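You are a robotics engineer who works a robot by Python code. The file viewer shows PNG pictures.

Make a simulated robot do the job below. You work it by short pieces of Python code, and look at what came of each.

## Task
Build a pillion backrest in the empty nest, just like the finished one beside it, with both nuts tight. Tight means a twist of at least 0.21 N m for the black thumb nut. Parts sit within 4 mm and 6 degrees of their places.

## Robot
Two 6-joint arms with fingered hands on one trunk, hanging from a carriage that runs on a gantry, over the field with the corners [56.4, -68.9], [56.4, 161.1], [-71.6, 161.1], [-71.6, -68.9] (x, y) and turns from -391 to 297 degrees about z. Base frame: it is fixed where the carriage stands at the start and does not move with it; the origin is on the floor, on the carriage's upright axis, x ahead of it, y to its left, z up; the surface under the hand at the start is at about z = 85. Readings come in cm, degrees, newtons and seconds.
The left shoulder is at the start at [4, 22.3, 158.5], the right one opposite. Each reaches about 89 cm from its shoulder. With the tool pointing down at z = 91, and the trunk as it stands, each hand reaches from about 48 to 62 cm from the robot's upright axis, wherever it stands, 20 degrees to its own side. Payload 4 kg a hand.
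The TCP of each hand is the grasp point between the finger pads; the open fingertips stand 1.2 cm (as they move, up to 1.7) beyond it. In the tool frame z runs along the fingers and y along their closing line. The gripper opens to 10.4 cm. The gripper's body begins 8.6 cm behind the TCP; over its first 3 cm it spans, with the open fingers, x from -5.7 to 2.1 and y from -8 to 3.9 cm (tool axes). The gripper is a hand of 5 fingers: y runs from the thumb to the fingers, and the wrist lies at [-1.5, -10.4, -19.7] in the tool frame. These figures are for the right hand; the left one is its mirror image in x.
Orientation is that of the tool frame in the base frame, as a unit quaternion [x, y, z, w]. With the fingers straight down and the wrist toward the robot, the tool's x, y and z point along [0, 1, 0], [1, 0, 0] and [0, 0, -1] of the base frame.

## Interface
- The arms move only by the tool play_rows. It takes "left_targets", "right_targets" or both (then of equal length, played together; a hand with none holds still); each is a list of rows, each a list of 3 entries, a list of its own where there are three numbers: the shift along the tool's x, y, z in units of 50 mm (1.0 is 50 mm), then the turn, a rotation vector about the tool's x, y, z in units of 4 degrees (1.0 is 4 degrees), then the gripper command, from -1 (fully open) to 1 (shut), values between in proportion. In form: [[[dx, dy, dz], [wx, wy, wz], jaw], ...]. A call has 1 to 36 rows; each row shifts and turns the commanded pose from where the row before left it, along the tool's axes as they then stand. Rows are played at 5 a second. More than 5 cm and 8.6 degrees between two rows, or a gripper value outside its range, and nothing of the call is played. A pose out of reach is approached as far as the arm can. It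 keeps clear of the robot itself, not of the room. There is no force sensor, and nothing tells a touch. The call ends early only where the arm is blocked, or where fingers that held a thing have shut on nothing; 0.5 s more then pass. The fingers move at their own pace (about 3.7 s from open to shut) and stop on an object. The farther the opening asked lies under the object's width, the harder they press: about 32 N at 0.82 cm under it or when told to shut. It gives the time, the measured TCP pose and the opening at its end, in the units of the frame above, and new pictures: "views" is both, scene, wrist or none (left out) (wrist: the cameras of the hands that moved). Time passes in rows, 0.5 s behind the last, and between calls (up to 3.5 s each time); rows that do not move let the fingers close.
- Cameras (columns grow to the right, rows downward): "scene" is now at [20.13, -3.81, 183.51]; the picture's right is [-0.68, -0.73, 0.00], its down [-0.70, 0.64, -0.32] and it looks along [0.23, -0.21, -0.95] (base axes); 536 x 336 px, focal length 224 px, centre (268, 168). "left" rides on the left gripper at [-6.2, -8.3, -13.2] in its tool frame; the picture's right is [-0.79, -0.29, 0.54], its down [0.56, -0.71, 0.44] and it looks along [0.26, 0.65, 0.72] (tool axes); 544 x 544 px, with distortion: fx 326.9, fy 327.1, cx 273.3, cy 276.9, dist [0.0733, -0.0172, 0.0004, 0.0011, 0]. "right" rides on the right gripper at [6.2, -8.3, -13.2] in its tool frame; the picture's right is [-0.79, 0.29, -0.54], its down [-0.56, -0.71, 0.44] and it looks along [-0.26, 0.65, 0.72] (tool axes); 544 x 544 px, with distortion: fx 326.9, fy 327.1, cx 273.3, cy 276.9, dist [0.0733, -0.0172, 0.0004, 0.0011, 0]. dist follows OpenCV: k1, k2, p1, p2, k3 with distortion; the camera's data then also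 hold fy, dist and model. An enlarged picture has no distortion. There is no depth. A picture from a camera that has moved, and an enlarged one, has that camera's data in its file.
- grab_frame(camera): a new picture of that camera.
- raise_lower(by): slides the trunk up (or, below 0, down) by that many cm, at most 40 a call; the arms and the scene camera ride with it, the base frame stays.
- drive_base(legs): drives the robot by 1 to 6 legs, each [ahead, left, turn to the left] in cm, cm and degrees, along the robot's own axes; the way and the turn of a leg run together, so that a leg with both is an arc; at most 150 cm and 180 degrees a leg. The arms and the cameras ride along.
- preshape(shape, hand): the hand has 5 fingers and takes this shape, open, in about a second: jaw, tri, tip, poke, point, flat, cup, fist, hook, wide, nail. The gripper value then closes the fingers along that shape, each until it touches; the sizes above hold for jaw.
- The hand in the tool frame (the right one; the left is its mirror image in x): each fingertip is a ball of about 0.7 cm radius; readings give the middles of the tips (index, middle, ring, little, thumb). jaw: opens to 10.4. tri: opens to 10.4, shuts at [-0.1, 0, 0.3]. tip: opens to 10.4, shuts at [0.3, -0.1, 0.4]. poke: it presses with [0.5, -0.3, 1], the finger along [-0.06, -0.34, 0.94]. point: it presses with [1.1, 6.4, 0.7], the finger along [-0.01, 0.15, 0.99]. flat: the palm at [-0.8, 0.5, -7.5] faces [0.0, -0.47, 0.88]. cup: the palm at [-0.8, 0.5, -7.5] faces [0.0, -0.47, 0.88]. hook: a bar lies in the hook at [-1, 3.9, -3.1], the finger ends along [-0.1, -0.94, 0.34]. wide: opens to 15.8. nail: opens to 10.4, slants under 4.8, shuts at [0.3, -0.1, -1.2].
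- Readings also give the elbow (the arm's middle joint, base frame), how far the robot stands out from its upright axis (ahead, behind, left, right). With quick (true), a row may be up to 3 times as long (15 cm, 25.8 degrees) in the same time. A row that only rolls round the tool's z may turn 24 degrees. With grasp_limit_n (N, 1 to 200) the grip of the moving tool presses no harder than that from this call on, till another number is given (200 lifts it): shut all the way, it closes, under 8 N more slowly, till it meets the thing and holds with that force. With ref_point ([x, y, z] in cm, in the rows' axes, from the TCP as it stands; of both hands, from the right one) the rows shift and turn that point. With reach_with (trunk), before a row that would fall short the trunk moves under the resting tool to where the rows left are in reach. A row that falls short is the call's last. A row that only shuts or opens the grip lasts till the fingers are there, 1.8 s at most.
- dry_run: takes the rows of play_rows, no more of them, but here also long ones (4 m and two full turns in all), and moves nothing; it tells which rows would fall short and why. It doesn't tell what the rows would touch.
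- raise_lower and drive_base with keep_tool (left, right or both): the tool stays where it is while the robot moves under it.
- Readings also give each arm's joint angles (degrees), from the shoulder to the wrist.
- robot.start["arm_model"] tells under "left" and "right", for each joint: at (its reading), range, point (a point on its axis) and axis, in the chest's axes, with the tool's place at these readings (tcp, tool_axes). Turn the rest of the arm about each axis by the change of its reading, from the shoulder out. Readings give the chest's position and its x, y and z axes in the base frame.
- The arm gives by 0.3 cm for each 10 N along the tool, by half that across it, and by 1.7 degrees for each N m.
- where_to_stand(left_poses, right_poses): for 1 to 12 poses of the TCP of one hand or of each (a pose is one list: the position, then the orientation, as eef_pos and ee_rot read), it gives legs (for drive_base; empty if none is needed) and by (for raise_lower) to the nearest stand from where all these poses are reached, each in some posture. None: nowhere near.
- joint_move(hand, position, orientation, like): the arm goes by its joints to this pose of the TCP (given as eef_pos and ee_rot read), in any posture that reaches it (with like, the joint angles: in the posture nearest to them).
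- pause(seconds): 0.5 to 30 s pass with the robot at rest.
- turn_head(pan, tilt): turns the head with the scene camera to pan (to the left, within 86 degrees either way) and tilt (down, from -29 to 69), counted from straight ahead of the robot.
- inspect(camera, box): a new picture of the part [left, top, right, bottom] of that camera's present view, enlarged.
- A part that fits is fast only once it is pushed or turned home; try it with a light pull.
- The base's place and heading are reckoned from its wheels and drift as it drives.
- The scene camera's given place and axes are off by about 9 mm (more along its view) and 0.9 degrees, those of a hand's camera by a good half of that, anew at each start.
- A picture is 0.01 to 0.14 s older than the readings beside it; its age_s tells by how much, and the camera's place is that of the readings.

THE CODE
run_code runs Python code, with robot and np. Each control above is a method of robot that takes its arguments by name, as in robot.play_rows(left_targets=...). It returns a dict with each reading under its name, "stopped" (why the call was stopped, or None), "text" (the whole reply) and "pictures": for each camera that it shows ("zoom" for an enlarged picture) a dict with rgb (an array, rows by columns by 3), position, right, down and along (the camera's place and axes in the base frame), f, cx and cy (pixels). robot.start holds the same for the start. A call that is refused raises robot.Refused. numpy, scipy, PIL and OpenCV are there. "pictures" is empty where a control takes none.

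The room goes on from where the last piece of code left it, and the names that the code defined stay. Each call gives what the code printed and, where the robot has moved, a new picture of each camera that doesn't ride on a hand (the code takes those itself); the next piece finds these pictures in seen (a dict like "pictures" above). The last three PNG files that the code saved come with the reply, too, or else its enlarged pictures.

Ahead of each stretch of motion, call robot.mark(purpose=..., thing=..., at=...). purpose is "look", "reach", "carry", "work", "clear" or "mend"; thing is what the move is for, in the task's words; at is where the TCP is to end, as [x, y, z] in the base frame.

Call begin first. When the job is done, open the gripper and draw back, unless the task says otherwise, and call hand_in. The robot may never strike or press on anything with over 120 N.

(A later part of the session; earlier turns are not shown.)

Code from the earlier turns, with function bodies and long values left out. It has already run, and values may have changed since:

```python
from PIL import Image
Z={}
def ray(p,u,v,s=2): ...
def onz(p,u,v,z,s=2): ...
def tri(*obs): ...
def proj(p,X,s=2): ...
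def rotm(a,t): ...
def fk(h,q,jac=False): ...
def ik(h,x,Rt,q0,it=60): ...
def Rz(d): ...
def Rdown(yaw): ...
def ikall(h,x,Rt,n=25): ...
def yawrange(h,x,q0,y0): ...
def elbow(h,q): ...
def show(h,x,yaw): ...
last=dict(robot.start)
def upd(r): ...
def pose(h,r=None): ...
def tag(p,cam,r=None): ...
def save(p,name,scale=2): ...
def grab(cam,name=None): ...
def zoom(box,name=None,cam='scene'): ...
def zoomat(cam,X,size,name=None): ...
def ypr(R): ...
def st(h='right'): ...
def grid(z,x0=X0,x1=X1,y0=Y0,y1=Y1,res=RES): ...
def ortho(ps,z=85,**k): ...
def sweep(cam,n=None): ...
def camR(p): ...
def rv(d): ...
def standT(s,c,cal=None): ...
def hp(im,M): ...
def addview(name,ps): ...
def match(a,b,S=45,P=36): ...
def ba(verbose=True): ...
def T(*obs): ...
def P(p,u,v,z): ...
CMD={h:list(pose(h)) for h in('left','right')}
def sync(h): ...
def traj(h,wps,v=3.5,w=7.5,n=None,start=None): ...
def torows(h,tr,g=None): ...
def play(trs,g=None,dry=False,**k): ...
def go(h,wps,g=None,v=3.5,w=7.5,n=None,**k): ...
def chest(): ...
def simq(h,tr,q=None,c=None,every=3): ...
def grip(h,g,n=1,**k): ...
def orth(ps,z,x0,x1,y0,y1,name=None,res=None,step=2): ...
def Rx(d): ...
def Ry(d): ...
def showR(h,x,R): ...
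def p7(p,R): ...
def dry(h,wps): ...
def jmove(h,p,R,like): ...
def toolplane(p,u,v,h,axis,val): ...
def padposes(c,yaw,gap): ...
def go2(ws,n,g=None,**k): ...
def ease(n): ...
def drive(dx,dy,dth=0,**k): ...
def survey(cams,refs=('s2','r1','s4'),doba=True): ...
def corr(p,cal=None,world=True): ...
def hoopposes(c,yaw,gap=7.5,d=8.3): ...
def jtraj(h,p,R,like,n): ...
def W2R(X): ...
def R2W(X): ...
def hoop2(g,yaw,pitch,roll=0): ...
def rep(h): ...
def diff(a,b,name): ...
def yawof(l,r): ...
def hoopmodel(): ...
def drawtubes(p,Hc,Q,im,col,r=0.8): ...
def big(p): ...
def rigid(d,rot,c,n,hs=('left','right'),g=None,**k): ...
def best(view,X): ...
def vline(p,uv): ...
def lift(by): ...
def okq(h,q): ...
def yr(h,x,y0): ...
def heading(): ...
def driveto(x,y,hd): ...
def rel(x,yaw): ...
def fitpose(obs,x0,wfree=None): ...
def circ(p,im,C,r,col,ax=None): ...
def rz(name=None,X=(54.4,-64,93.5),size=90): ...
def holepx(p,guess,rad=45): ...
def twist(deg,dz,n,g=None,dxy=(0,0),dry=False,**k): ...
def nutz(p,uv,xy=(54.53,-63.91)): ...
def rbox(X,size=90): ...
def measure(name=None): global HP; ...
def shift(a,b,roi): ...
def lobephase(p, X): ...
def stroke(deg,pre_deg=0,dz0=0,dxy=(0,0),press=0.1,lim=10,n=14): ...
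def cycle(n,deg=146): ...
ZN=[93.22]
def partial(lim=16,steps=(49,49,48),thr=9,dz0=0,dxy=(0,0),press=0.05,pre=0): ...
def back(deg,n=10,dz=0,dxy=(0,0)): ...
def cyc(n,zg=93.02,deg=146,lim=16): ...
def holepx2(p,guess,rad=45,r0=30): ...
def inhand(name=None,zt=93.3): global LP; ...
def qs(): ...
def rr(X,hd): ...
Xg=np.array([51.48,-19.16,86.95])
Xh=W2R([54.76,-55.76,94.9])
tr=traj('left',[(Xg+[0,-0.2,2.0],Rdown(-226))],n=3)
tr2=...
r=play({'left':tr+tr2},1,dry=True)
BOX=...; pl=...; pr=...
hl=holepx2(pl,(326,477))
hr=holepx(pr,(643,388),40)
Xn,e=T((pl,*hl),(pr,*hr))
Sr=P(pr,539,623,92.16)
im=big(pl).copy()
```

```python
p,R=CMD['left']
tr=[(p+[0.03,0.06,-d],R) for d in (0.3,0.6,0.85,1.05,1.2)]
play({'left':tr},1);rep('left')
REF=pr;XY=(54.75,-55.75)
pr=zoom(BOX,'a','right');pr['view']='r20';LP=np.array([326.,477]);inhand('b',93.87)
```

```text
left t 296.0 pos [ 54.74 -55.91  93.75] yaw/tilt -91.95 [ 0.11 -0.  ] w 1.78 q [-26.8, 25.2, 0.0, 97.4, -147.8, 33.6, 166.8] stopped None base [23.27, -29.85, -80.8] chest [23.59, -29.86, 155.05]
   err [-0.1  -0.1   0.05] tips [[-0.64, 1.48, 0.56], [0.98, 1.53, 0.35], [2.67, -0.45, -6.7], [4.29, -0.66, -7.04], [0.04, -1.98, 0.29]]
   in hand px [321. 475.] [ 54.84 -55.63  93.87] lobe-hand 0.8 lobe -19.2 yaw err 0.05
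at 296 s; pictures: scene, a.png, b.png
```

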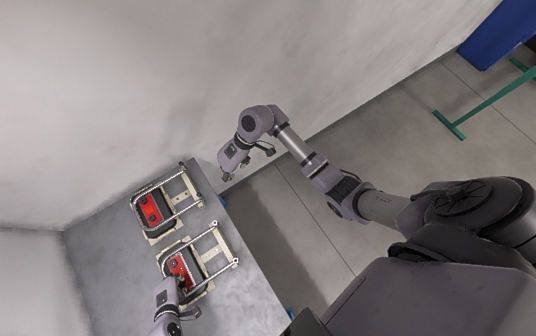

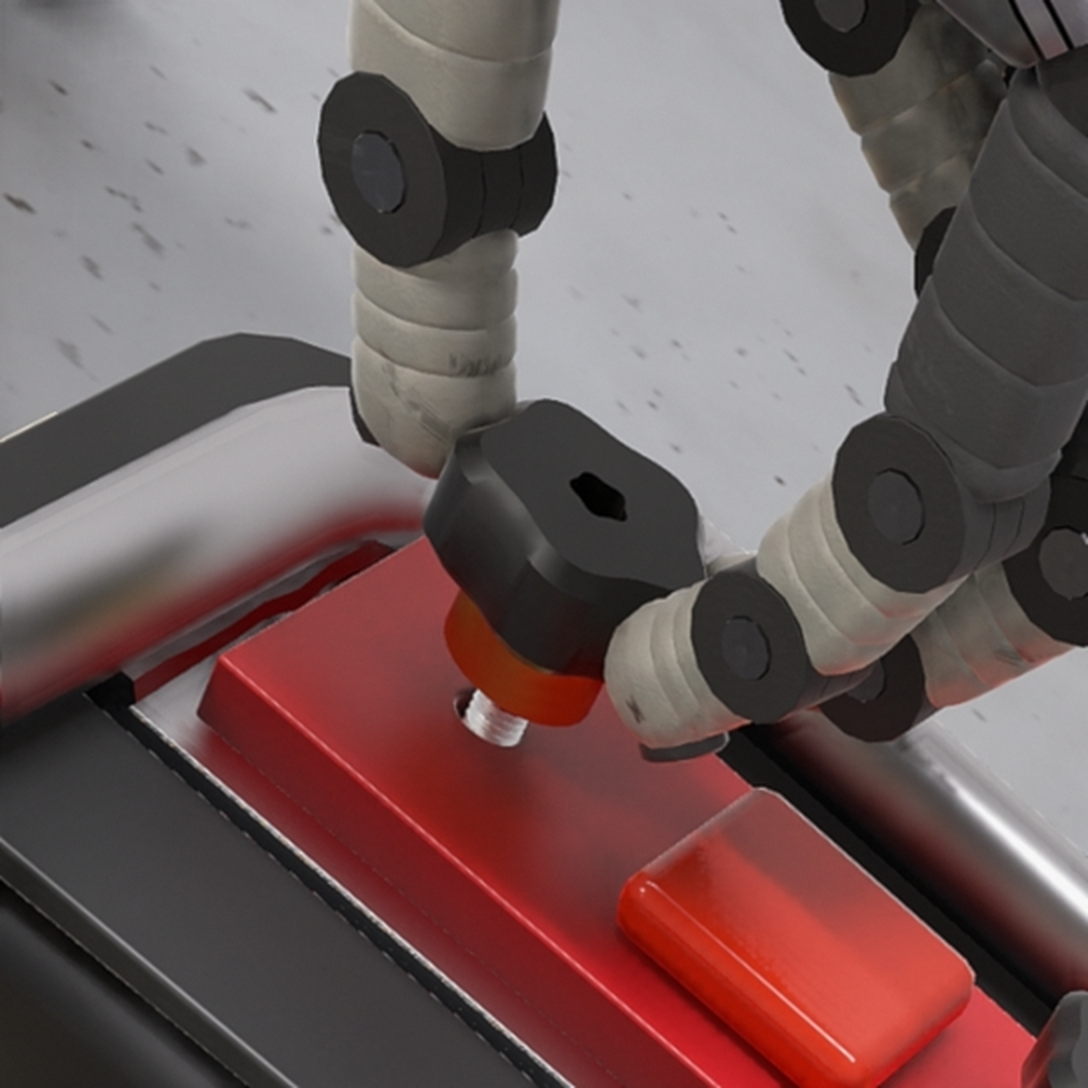

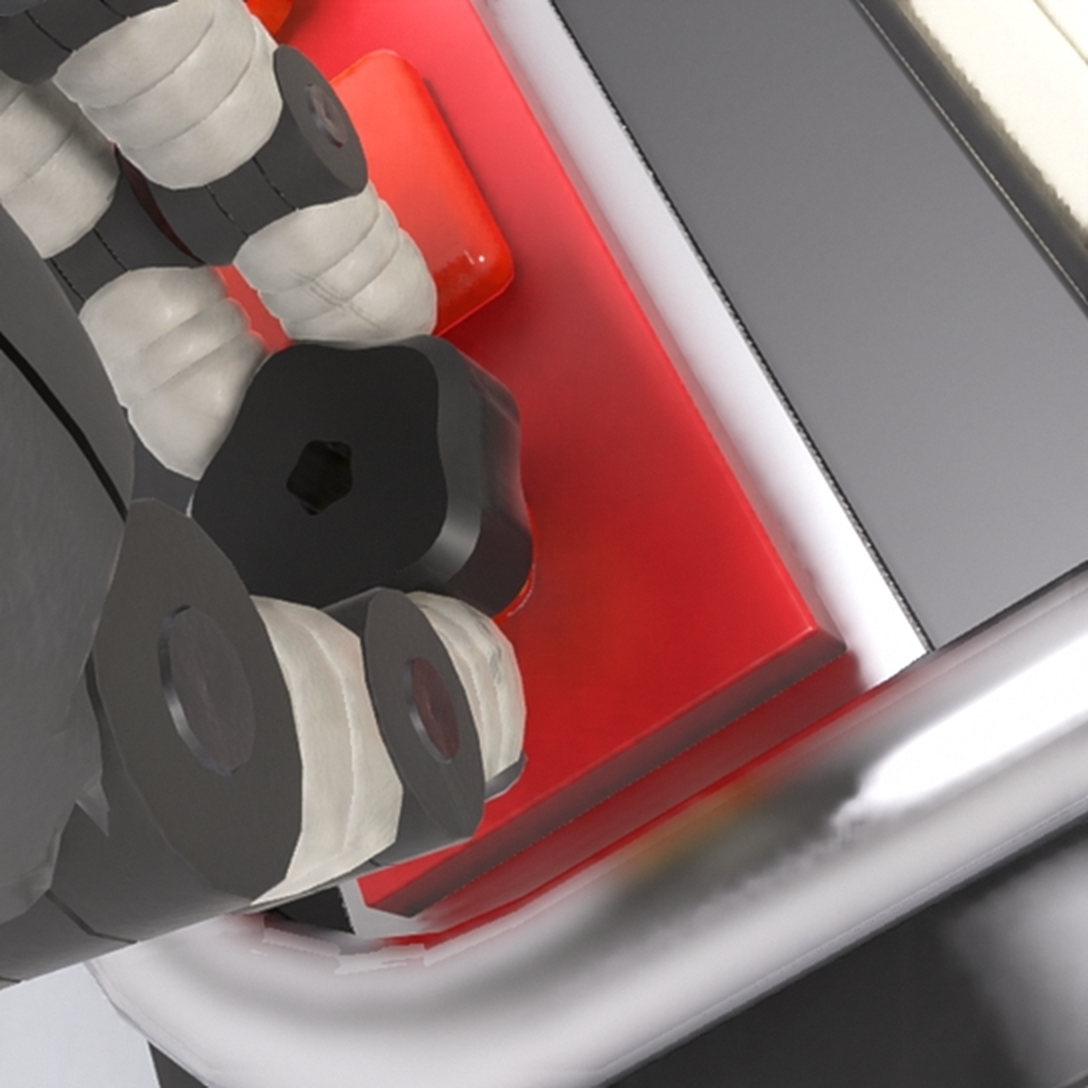

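```python
robot.mark(purpose='work',thing='black thumb nut',at=[54.7,-55.9,93.0])
ROI=(170,620,330,760);HP=np.array([597.,497]);measure()
p,R=CMD['left'];p=p+[-0.04,0,0]
tr=[(p-[0,0,0.2],R),(p-[0,0,0.38],R)]+[(p-[0,0,0.45+0.08*t],Rz(-144*t)@R) for t in ease(14)]
play({'left':tr},1,grasp_limit_n=10);rep('left');ZN[0]=93.3;inhand('b',ZN[0])
back(144,dz=0.06);rep('left');HP=np.array([585.,528]);measure('a');inhand('c',ZN[0])
```

```text
nut px [600.19 495.63] shift [-1.31  0.95] top [ 54.76 -55.77  93.79]
left t 299.6 pos [ 54.59 -55.72  93.32] yaw/tilt 124.19 [0.22 0.07] w 1.79 q [6.6, 16.2, 0.0, 67.6, -151.3, 110.3, 19.4] stopped None base [23.27, -29.85, -80.8] chest [23.6, -29.84, 155.05]
   err [-0.21  0.09  0.15] tips [[-0.66, 1.57, 0.55], [0.98, 1.53, 0.35], [2.67, -0.45, -6.7], [4.29, -0.66, -7.04], [-0.15, -2.06, 0.27]]
   in hand px [318. 472.] [ 54.51 -55.77  93.3 ] lobe-hand 3.6 lobe -16.2 yaw err 0.19
left t 303.3 pos [ 54.74 -55.81  93.27] yaw/tilt -91.83 [-0.   -0.23] w 4.05 q [-26.7, 24.4, 0.0, 96.5, -148.2, 32.8, 166.4] stopped None base [23.27, -29.85, -80.8] chest [23.6, -29.85, 155.05]
   err [-0.06 -0.    0.04] tips [[-0.88, 2.63, 0.45], [0.92, 2.67, 0.43], [2.63, -0.74, -5.51], [4.24, -1.0, -6.21], [0.04, -2.75, 0.27]]
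   nut px [586.03 524.51] shift [-0.22  2.41] top [ 54.76 -55.77  93.42]
   in hand px [297. 468.] [ 54.78 -55.66  93.3 ] lobe-hand 3.4 lobe -16.4 yaw err 0.17
at 303 s; pictures: scene, b.png, a.png, c.png
```

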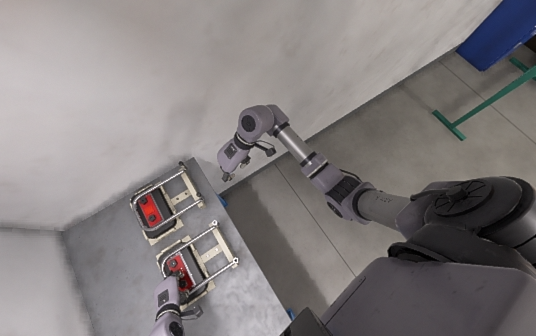

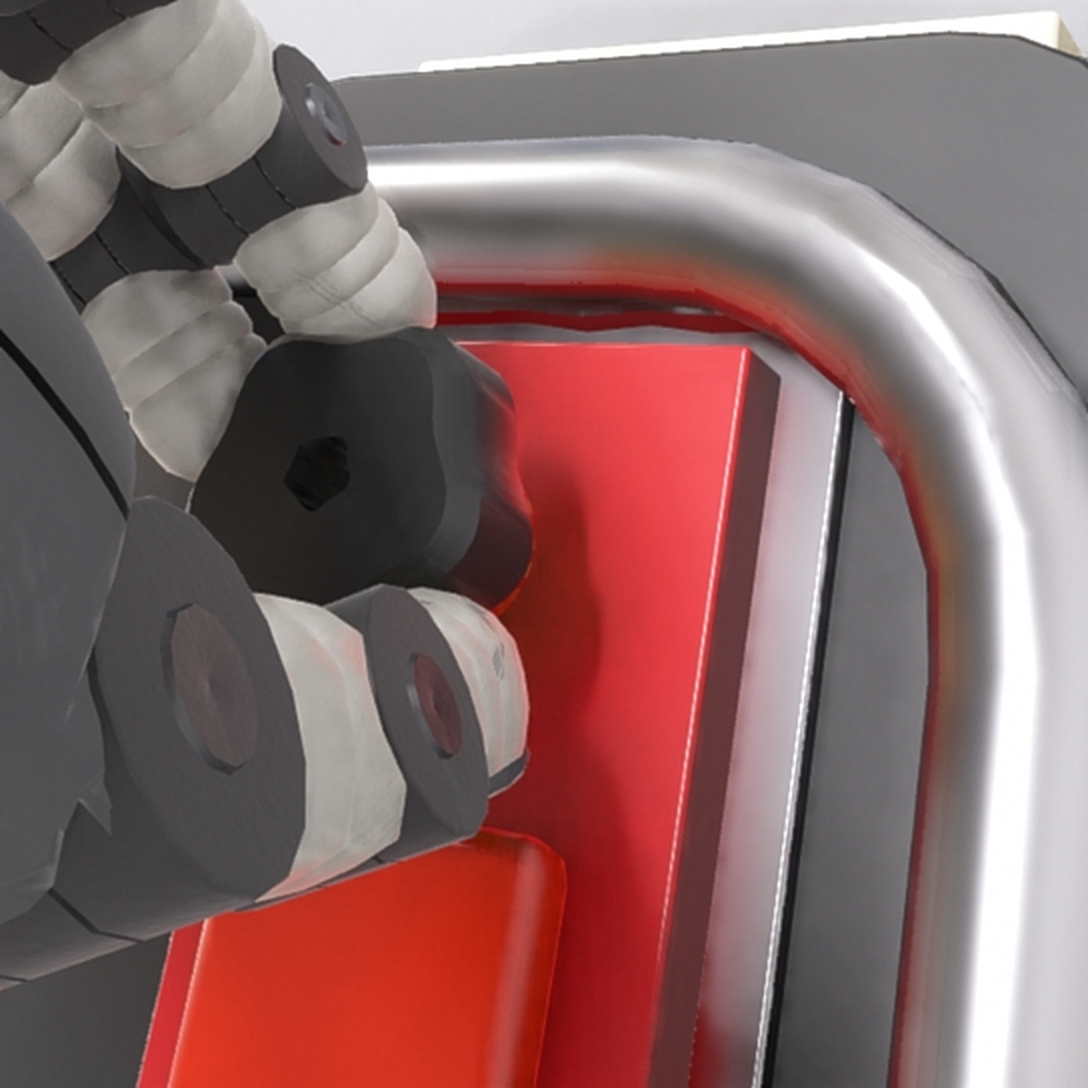

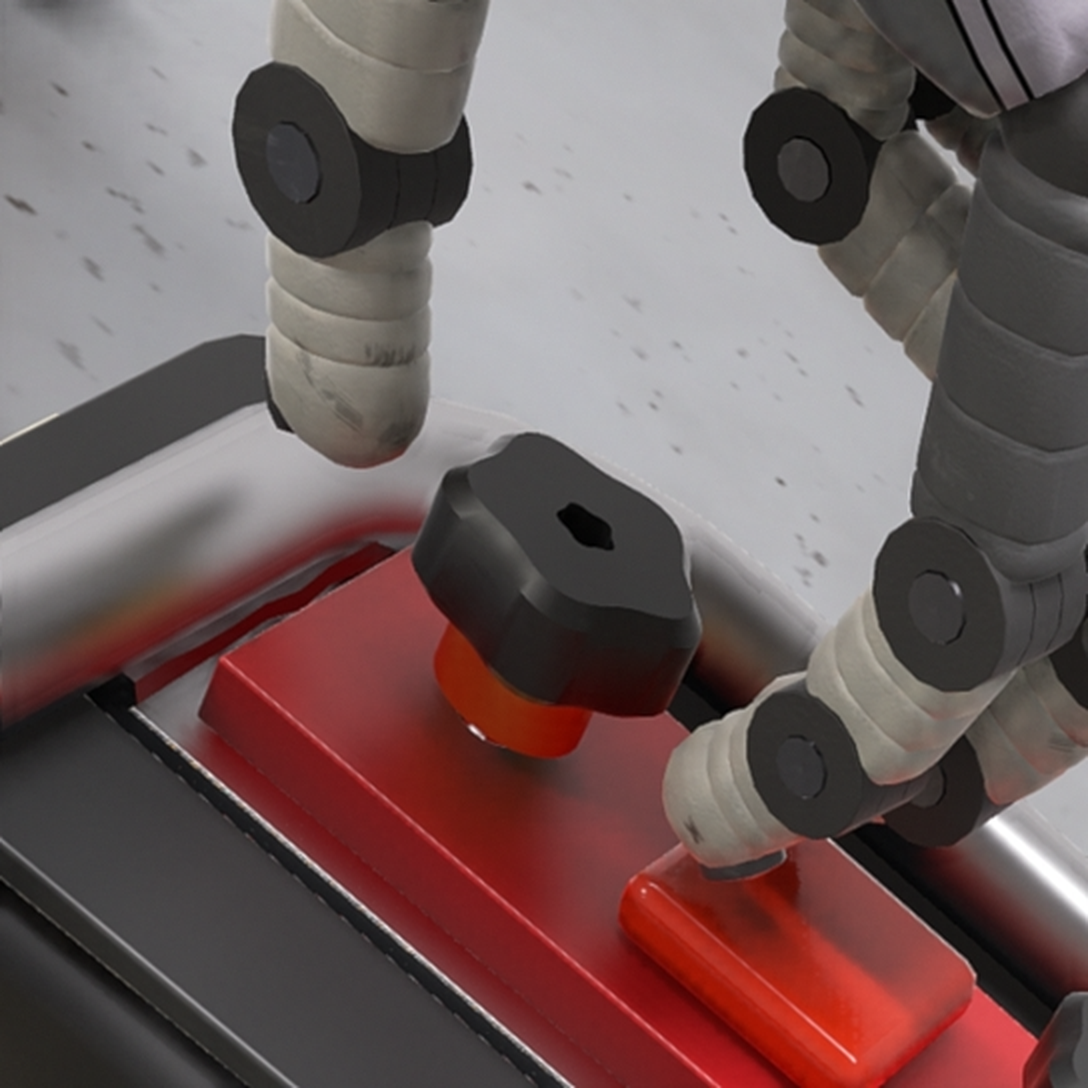

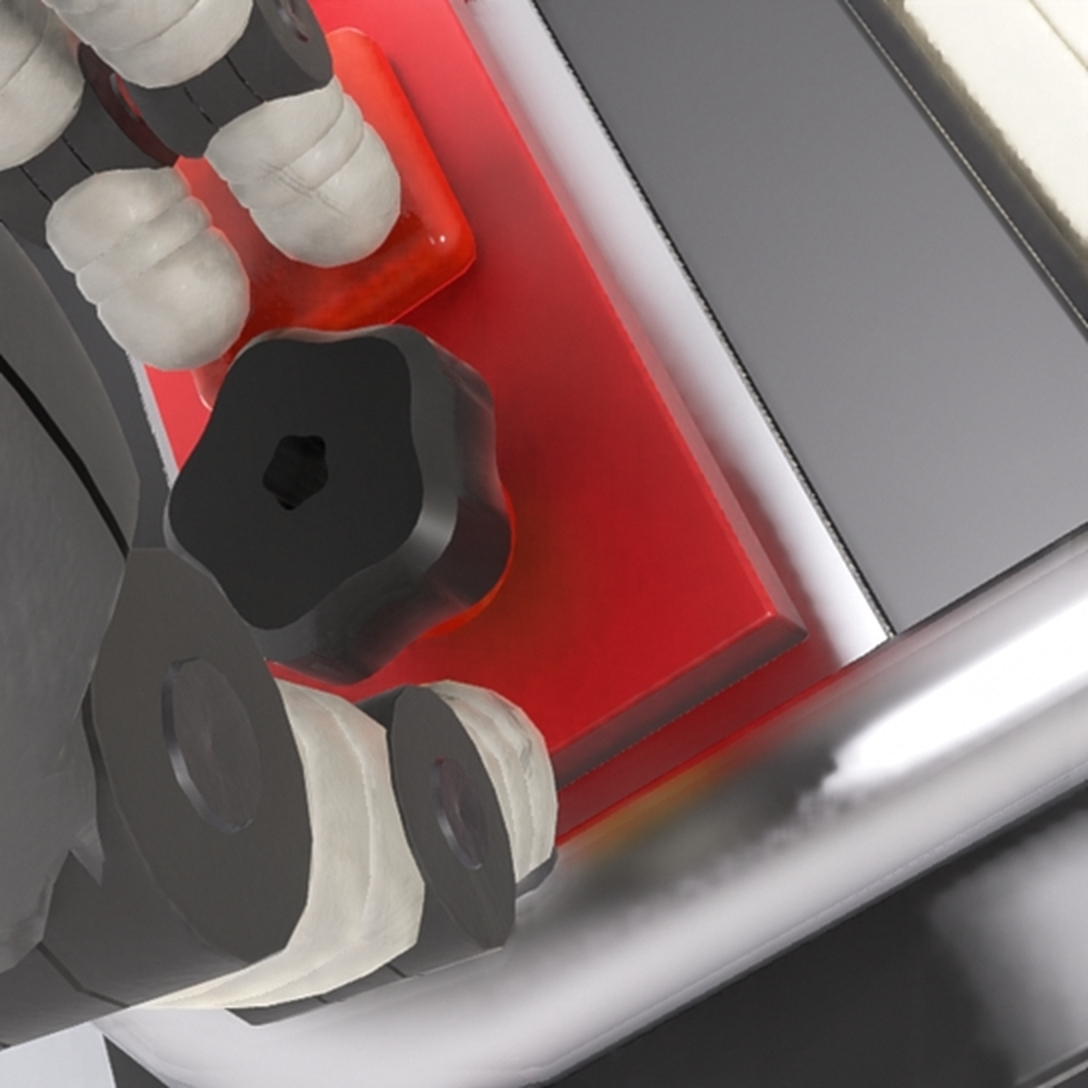

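```python
def cyc2(n,zg,dxy=(0,0),lim=10,press=0.1):
    for i in range(n):
        p,R=CMD['left'];p0=np.array([p[0],p[1],zg+press])
        tr=[(p0,R)]*2+[(p0+[dxy[0]*t,dxy[1]*t,-press*min(1,0.6+t)],Rz(-144*t)@R) for t in ease(14)]
        play({'left':tr},1,grasp_limit_n=lim);rep('left');ZN[0]-=0.04;lag=inhand('b',ZN[0])
        if abs(lag-4)>7 or last['stopped'] or last['left_width']<1.3: return False
        back(144,dz=93.2-zg);measure('a');lag=inhand('c',ZN[0])
        if abs(lag-4)>9 or last['stopped']: return False
    return True
ZN[0]=93.42
print(cyc2(3,93.1))
```

```text
left t 307.9 pos [ 54.81 -55.83  93.12] yaw/tilt 124.08 [-0.02  0.47] w 2.03 q [6.8, 16.3, 0.0, 66.9, -151.1, 109.9, 18.9] stopped None base [23.27, -29.85, -80.8] chest [23.62, -29.85, 155.05]
   err [ 0.01 -0.02  0.02] tips [[-0.74, 1.57, 0.39], [1.0, 1.58, 0.48], [2.71, -0.53, -6.58], [4.3, -0.8, -6.95], [0.15, -1.95, 0.32]]
   in hand px [290. 474.] [ 54.88 -55.99  93.38] lobe-hand 6.9 lobe -13.0 yaw err 0.08
   nut px [585.11 528.93] shift [ 6.63 11.81] top [ 54.76 -55.78  93.38]
   in hand px [315. 458.] [ 54.74 -56.07  93.38] lobe-hand 4.8 lobe -15.0 yaw err 0.17
left t 316.4 pos [ 54.75 -55.83  93.21] yaw/tilt 124.08 [0.15 0.29] w 2.17 q [6.9, 16.1, 0.0, 66.9, -151.4, 110.0, 19.0] stopped None base [23.27, -29.85, -80.8] chest [23.59, -29.87, 155.05]
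   err [-0.05 -0.02  0.11] tips [[-0.6, 1.79, 0.4], [0.98, 1.65, 0.26], [2.73, -0.44, -6.6], [4.29, -0.84, -7.05], [-0.03, -1.94, 0.34]]
   in hand px [307. 462.] [ 54.68 -55.89  93.34] lobe-hand 7.9 lobe -12.0 yaw err 0.08
   nut px [583.58 532.22] shift [ 8.28 11.42] top [ 54.76 -55.78  93.33]
   in hand px [302. 458.] [ 54.85 -55.95  93.34] lobe-hand 7.7 lobe -11.9 yaw err 0.4
left t 324.7 pos [ 54.67 -55.88  93.12] yaw/tilt 123.97 [-0.14  0.08] w 2.03 q [6.8, 16.0, 0.0, 67.2, -151.7, 109.9, 19.0] stopped None base [23.27, -29.85, -80.8] chest [23.59, -29.87, 155.05]
   err [-0.13 -0.07  0.02] tips [[-0.65, 1.7, 0.41], [1.07, 1.49, 0.25], [2.7, -0.52, -6.6], [4.29, -0.68, -7.06], [0.0, -1.97, 0.31]]
   in hand px [309. 458.] [ 54.76 -55.97  93.3 ] lobe-hand 7.6 lobe -12.5 yaw err -0.03
   nut px [582.   535.11] shift [ 7.97 12.42] top [ 54.76 -55.77  93.3 ]
   in hand px [315. 457.] [ 54.74 -55.96  93.3 ] lobe-hand 7.4 lobe -12.2 yaw err 0.4
True
at 328 s; pictures: scene, b.png, a.png, c.png
```

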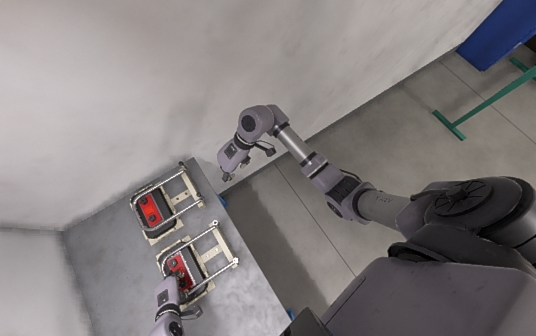

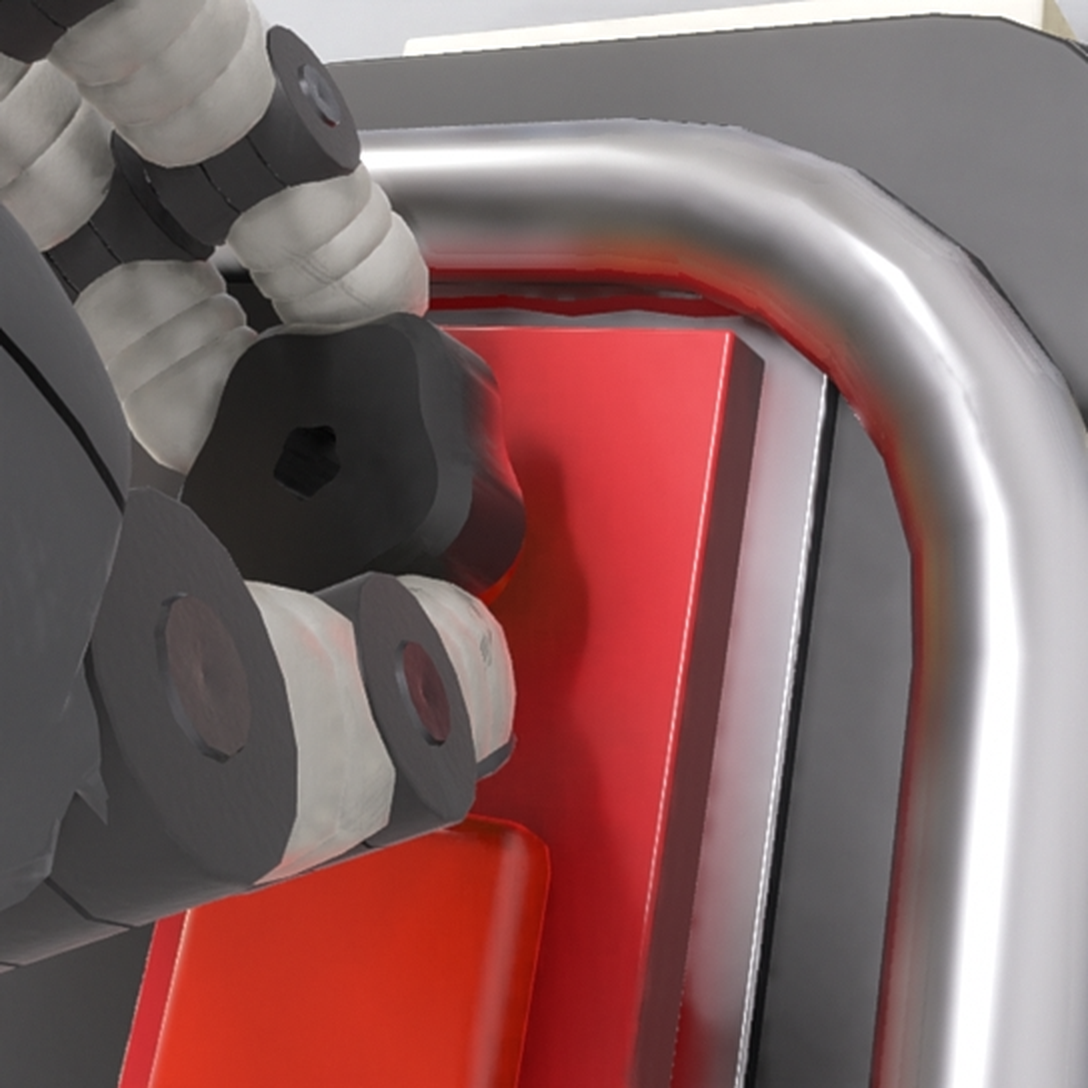

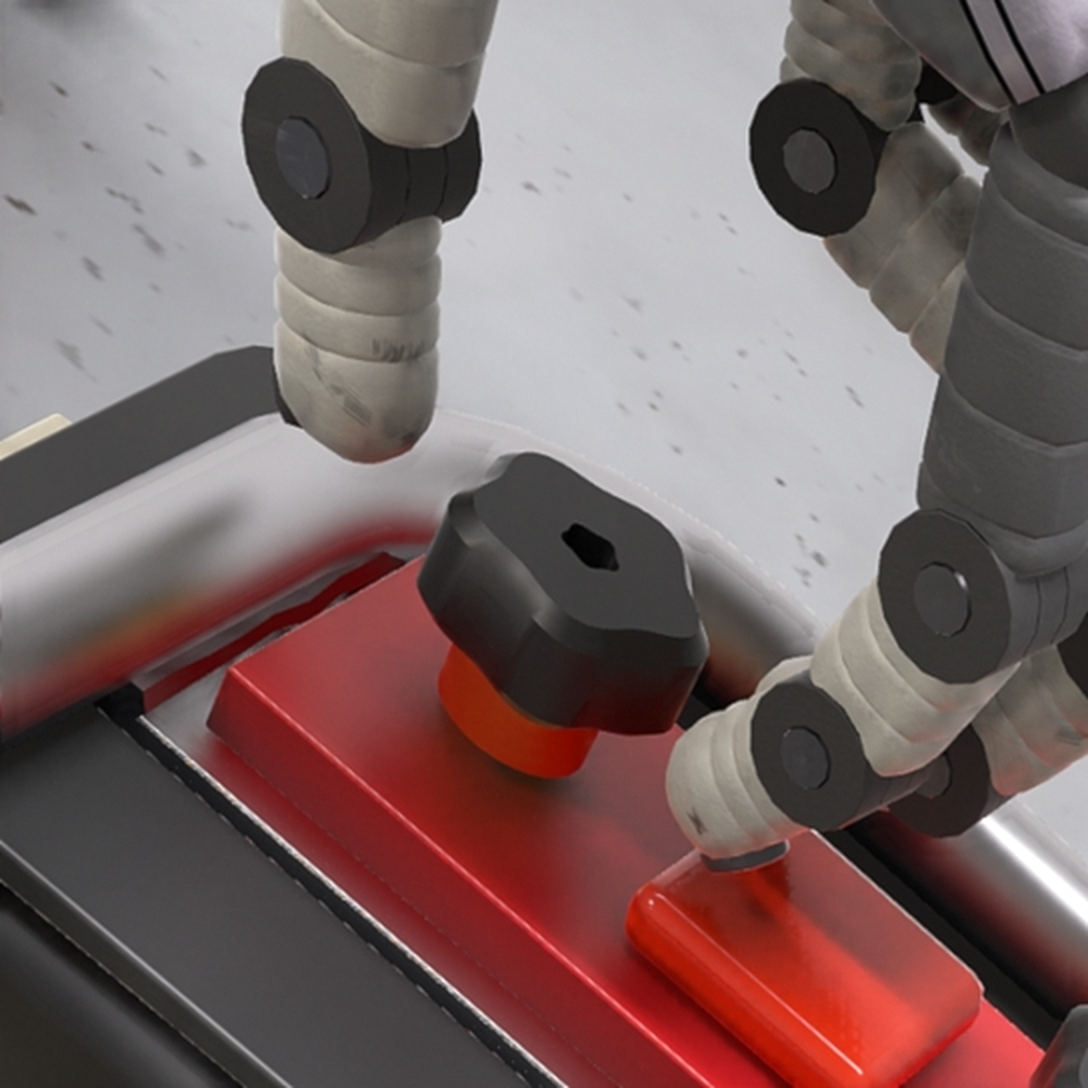

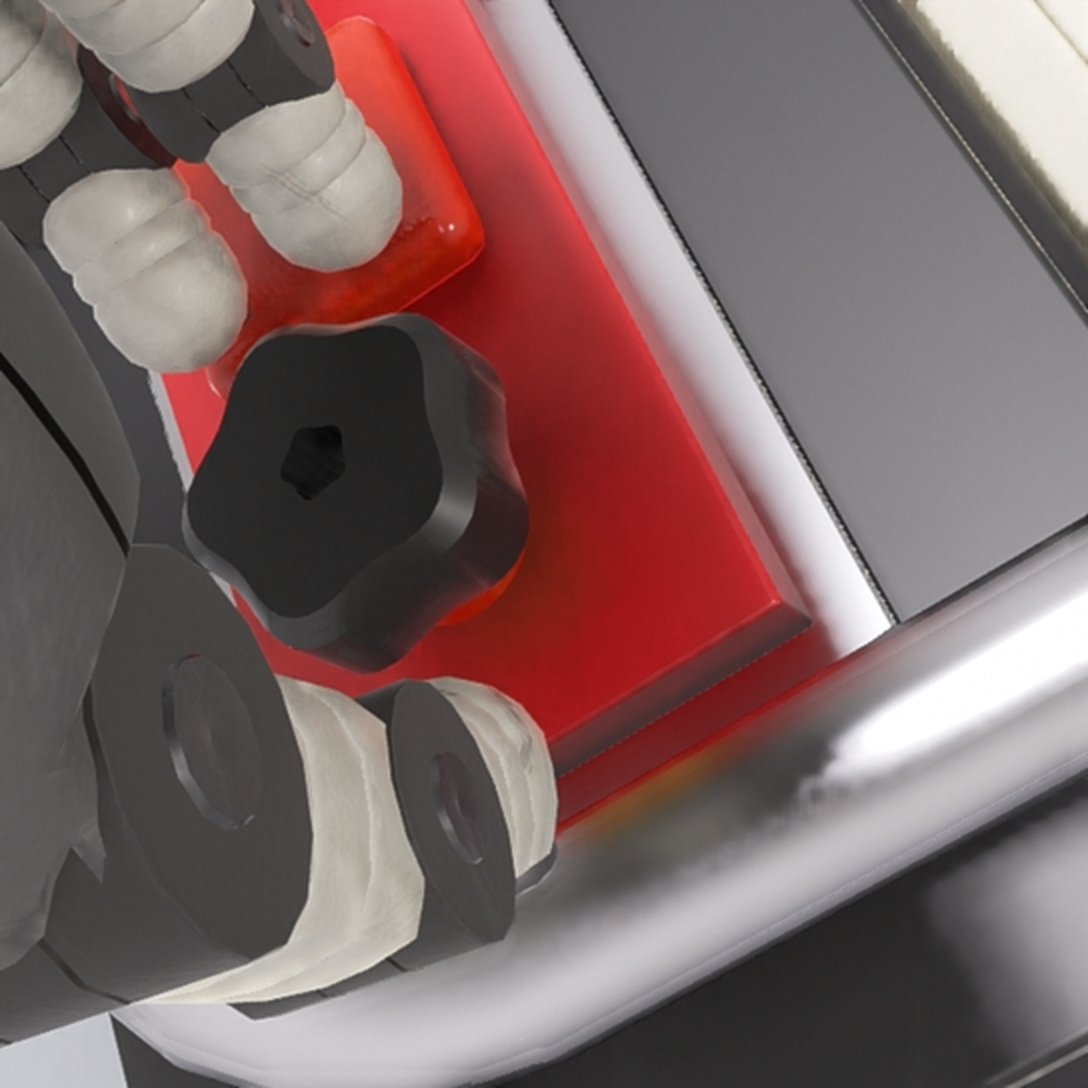

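```python
print(cyc2(3,93.08,dxy=(-0.05,-0.02),press=0.08) and cyc2(3,93.04,press=0.06))
```

```text
left t 333.1 pos [ 54.78 -55.81  93.11] yaw/tilt 124.3 [0.19 0.18] w 1.86 q [6.9, 16.0, 0.0, 66.9, -151.6, 110.1, 19.3] stopped None base [23.27, -29.85, -80.8] chest [23.6, -29.87, 155.05]
   err [0.03 0.02 0.03] tips [[-0.69, 1.72, 0.37], [1.06, 1.51, 0.48], [2.72, -0.47, -6.59], [4.36, -0.66, -7.09], [0.01, -1.9, 0.3]]
   in hand px [310. 466.] [ 54.74 -56.02  93.26] lobe-hand 9.6 lobe -10.1 yaw err 0.3
   nut px [581.09 538.2 ] shift [5.07 9.5 ] top [ 54.76 -55.78  93.26]
   in hand px [307. 452.] [ 54.75 -55.76  93.26] lobe-hand 11.4 lobe -8.4 yaw err 0.17
left t 341.4 pos [ 54.81 -56.    92.99] yaw/tilt 124.08 [0. 0.] w 1.95 q [6.9, 16.0, 0.0, 66.9, -151.7, 109.8, 19.3] stopped None base [23.27, -29.85, -80.8] chest [23.59, -29.87, 155.05]
   err [ 0.11 -0.15 -0.09] tips [[-0.65, 1.65, 0.43], [0.96, 1.56, 0.36], [2.71, -0.47, -6.64], [4.37, -0.64, -7.1], [0.05, -1.91, 0.33]]
   in hand px [311. 450.] [ 54.66 -55.89  93.22] lobe-hand 14.7 lobe -5.2 yaw err 0.08
False
at 341 s; pictures: scene, a.png, c.png, b.png
```

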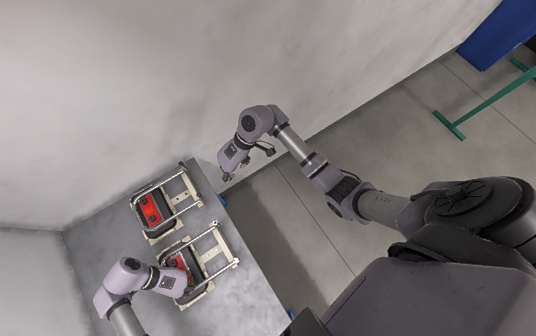

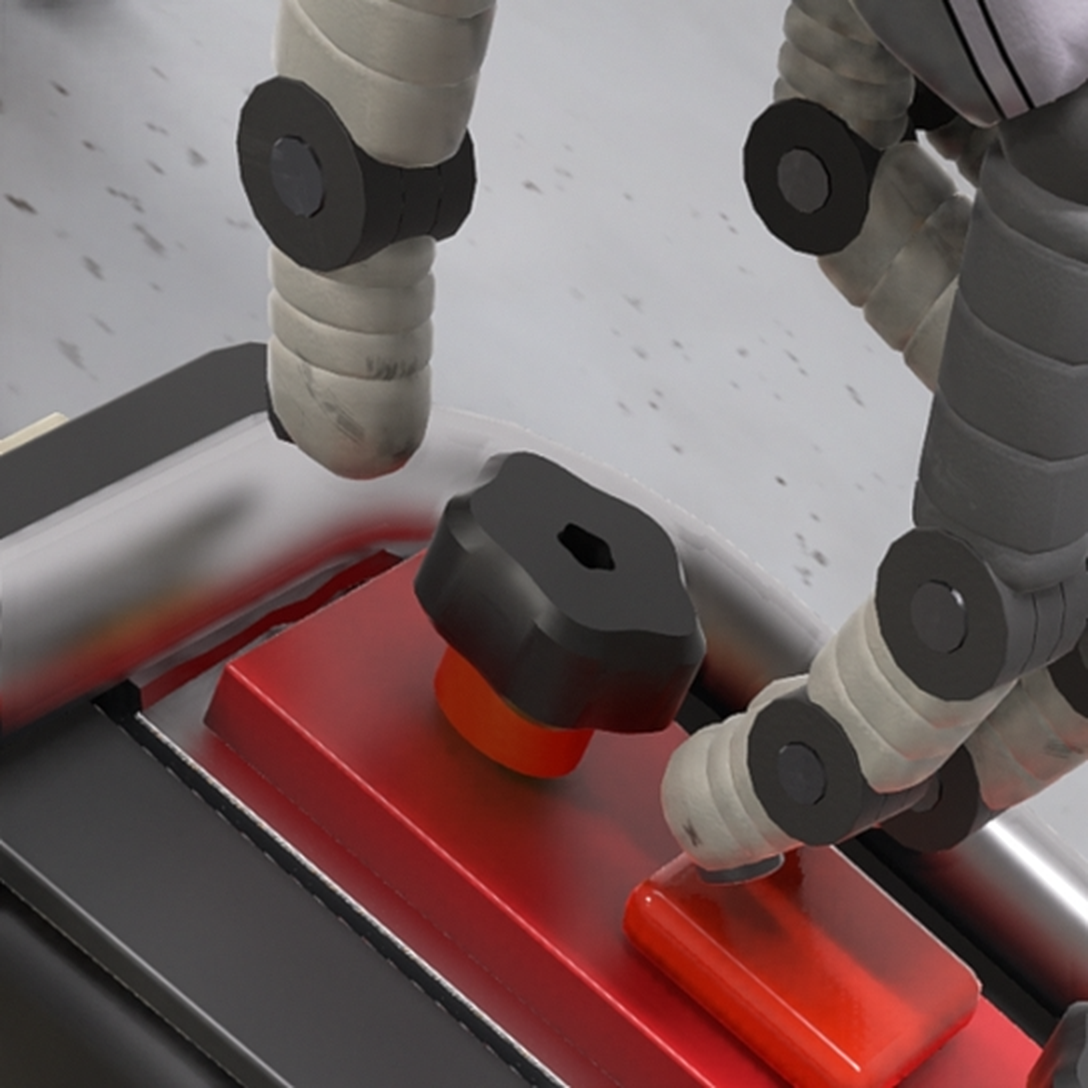

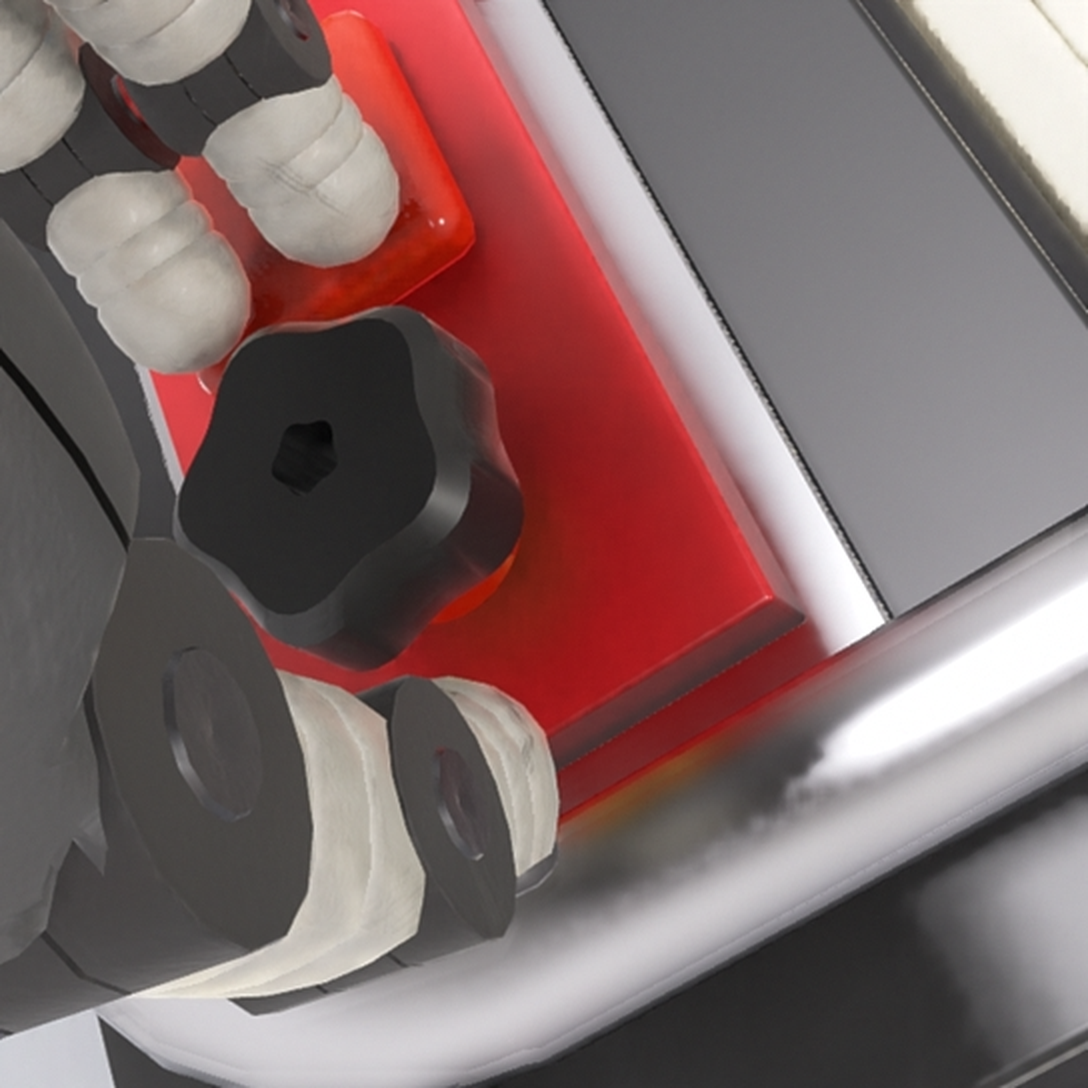

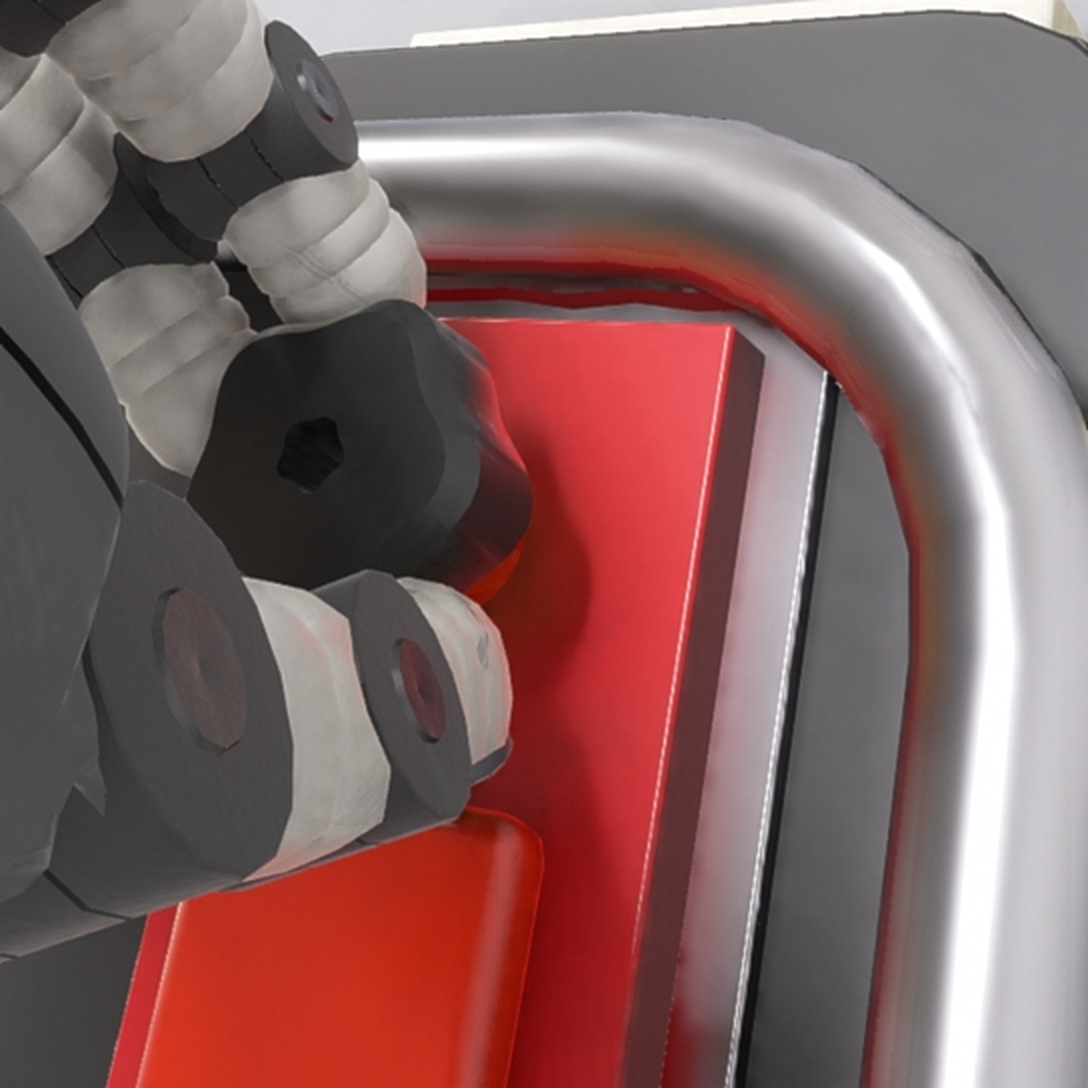

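```python
def cy(): 
    y=ypr(CMD['left'][1])[0];return y-360 if y>0 else y
def cyc3(n,zg,lag,dxy=(0,0),lim=10,press=0.06):
    for i in range(n):
        d=min(144+lag-2,-89-cy());ex=lag-(d-144)
        back(d,dz=93.2-CMD['left'][0][2]);measure('a');l0=inhand('c',ZN[0])
        if abs(l0-ex)>7 or last['stopped']: return False,l0
        D=min(239+cy(),146+max(0,l0-2))
        p,R=CMD['left'];p0=np.array([p[0],p[1],zg+press])
        tr=[(p0,R)]*2+[(p0+[dxy[0]*t,dxy[1]*t,-press*min(1,0.6+t)],Rz(-D*t)@R) for t in ease(14)]
        play({'left':tr},1,grasp_limit_n=lim);rep('left');ZN[0]-=0.04;lag=inhand('b',ZN[0])
        if abs(lag-l0)>8 or last['stopped'] or last['left_width']<1.3: return False,lag
    return True,lag
ok,lag=cyc3(2,93.06,14.7,dxy=(-0.04,-0.02));print(ok,lag)
if ok: ok,lag=cyc3(2,93.03,lag);print(ok,lag)
```

```text
nut px [579.44 541.15] shift [2.14 8.66] top [ 54.76 -55.78  93.22]
   in hand px [314. 461.] [ 54.51 -55.74  93.22] lobe-hand 11.1 lobe -5.3 yaw err 0.6
left t 349.7 pos [ 54.7  -55.86  92.95] yaw/tilt 120.96 [0.35 0.45] w 2.0 q [7.2, 15.5, 0.0, 66.8, -153.7, 110.8, 16.2] stopped None base [23.27, -29.85, -80.8] chest [23.61, -29.86, 155.05]
   err [ 0.04  0.01 -0.11] tips [[-0.76, 1.63, 0.38], [1.0, 1.59, 0.4], [2.63, -0.53, -6.57], [4.28, -0.66, -7.09], [-0.03, -1.94, 0.26]]
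   in hand px [302. 465.] [ 54.7  -56.01  93.18] lobe-hand 11.8 lobe -11.2 yaw err -0.04
   nut px [578.19 544.43] shift [ 1.83 13.11] top [ 54.76 -55.78  93.18]
   in hand px [336. 463.] [ 54.46 -55.8   93.18] lobe-hand 5.1 lobe -11.5 yaw err 0.38
left t 357.9 pos [ 54.77 -55.98  93.09] yaw/tilt 121.8 [0. 0.] w 1.96 q [6.9, 15.6, 0.0, 67.3, -153.3, 110.6, 17.2] stopped None base [23.27, -29.85, -80.8] chest [23.57, -29.86, 155.05]
   err [ 0.15 -0.09  0.03] tips [[-0.71, 1.77, 0.4], [1.0, 1.52, 0.42], [2.69, -0.45, -6.61], [4.29, -0.69, -7.07], [0.0, -1.84, 0.36]]
   in hand px [318. 459.] [ 54.67 -55.79  93.14] lobe-hand 1.1 lobe -21.1 yaw err -0.06
True 1.0610021948720032
   nut px [576.37 547.4 ] shift [-0.48  6.92] top [ 54.76 -55.78  93.14]
   in hand px [333. 470.] [ 54.6  -55.75  93.14] lobe-hand 7.0 lobe -15.5 yaw err 0.49
left t 365.2 pos [ 54.58 -55.82  93.08] yaw/tilt 121.07 [-0.03  0.11] w 1.65 q [7.0, 15.5, 0.0, 67.4, -153.9, 110.8, 16.3] stopped None base [23.27, -29.85, -80.8] chest [23.59, -29.84, 155.05]
   err [-0.04  0.07  0.05] tips [[-0.71, 1.67, 0.46], [0.99, 1.54, 0.33], [2.75, -0.52, -6.63], [4.22, -0.71, -7.13], [0.09, -1.98, 0.29]]
   in hand px [321. 464.] [ 54.77 -55.89  93.1 ] lobe-hand 12.9 lobe -10.0 yaw err 0.07
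   nut px [575.13 550.94] shift [1.74 7.12] top [ 54.76 -55.78  93.1 ]
   in hand px [329. 461.] [ 54.66 -55.77  93.1 ] lobe-hand 7.6 lobe -9.3 yaw err 0.03
left t 372.4 pos [ 54.72 -55.92  92.98] yaw/tilt 121.07 [ 0.03 -0.11] w 1.93 q [7.0, 15.4, 0.0, 67.4, -154.1, 111.0, 16.6] stopped None base [23.27, -29.85, -80.8] chest [23.58, -29.88, 155.05]
   err [ 0.1  -0.03 -0.05] tips [[-0.6, 1.89, 0.41], [1.04, 1.54, 0.4], [2.69, -0.44, -6.64], [4.32, -0.63, -7.07], [0.0, -1.83, 0.26]]
   in hand px [327. 459.] [ 54.69 -55.87  93.06] lobe-hand 31.4 lobe 8.5 yaw err 0.07
False 31.3808169159781
at 372 s; pictures: scene, a.png, c.png, b.png
```

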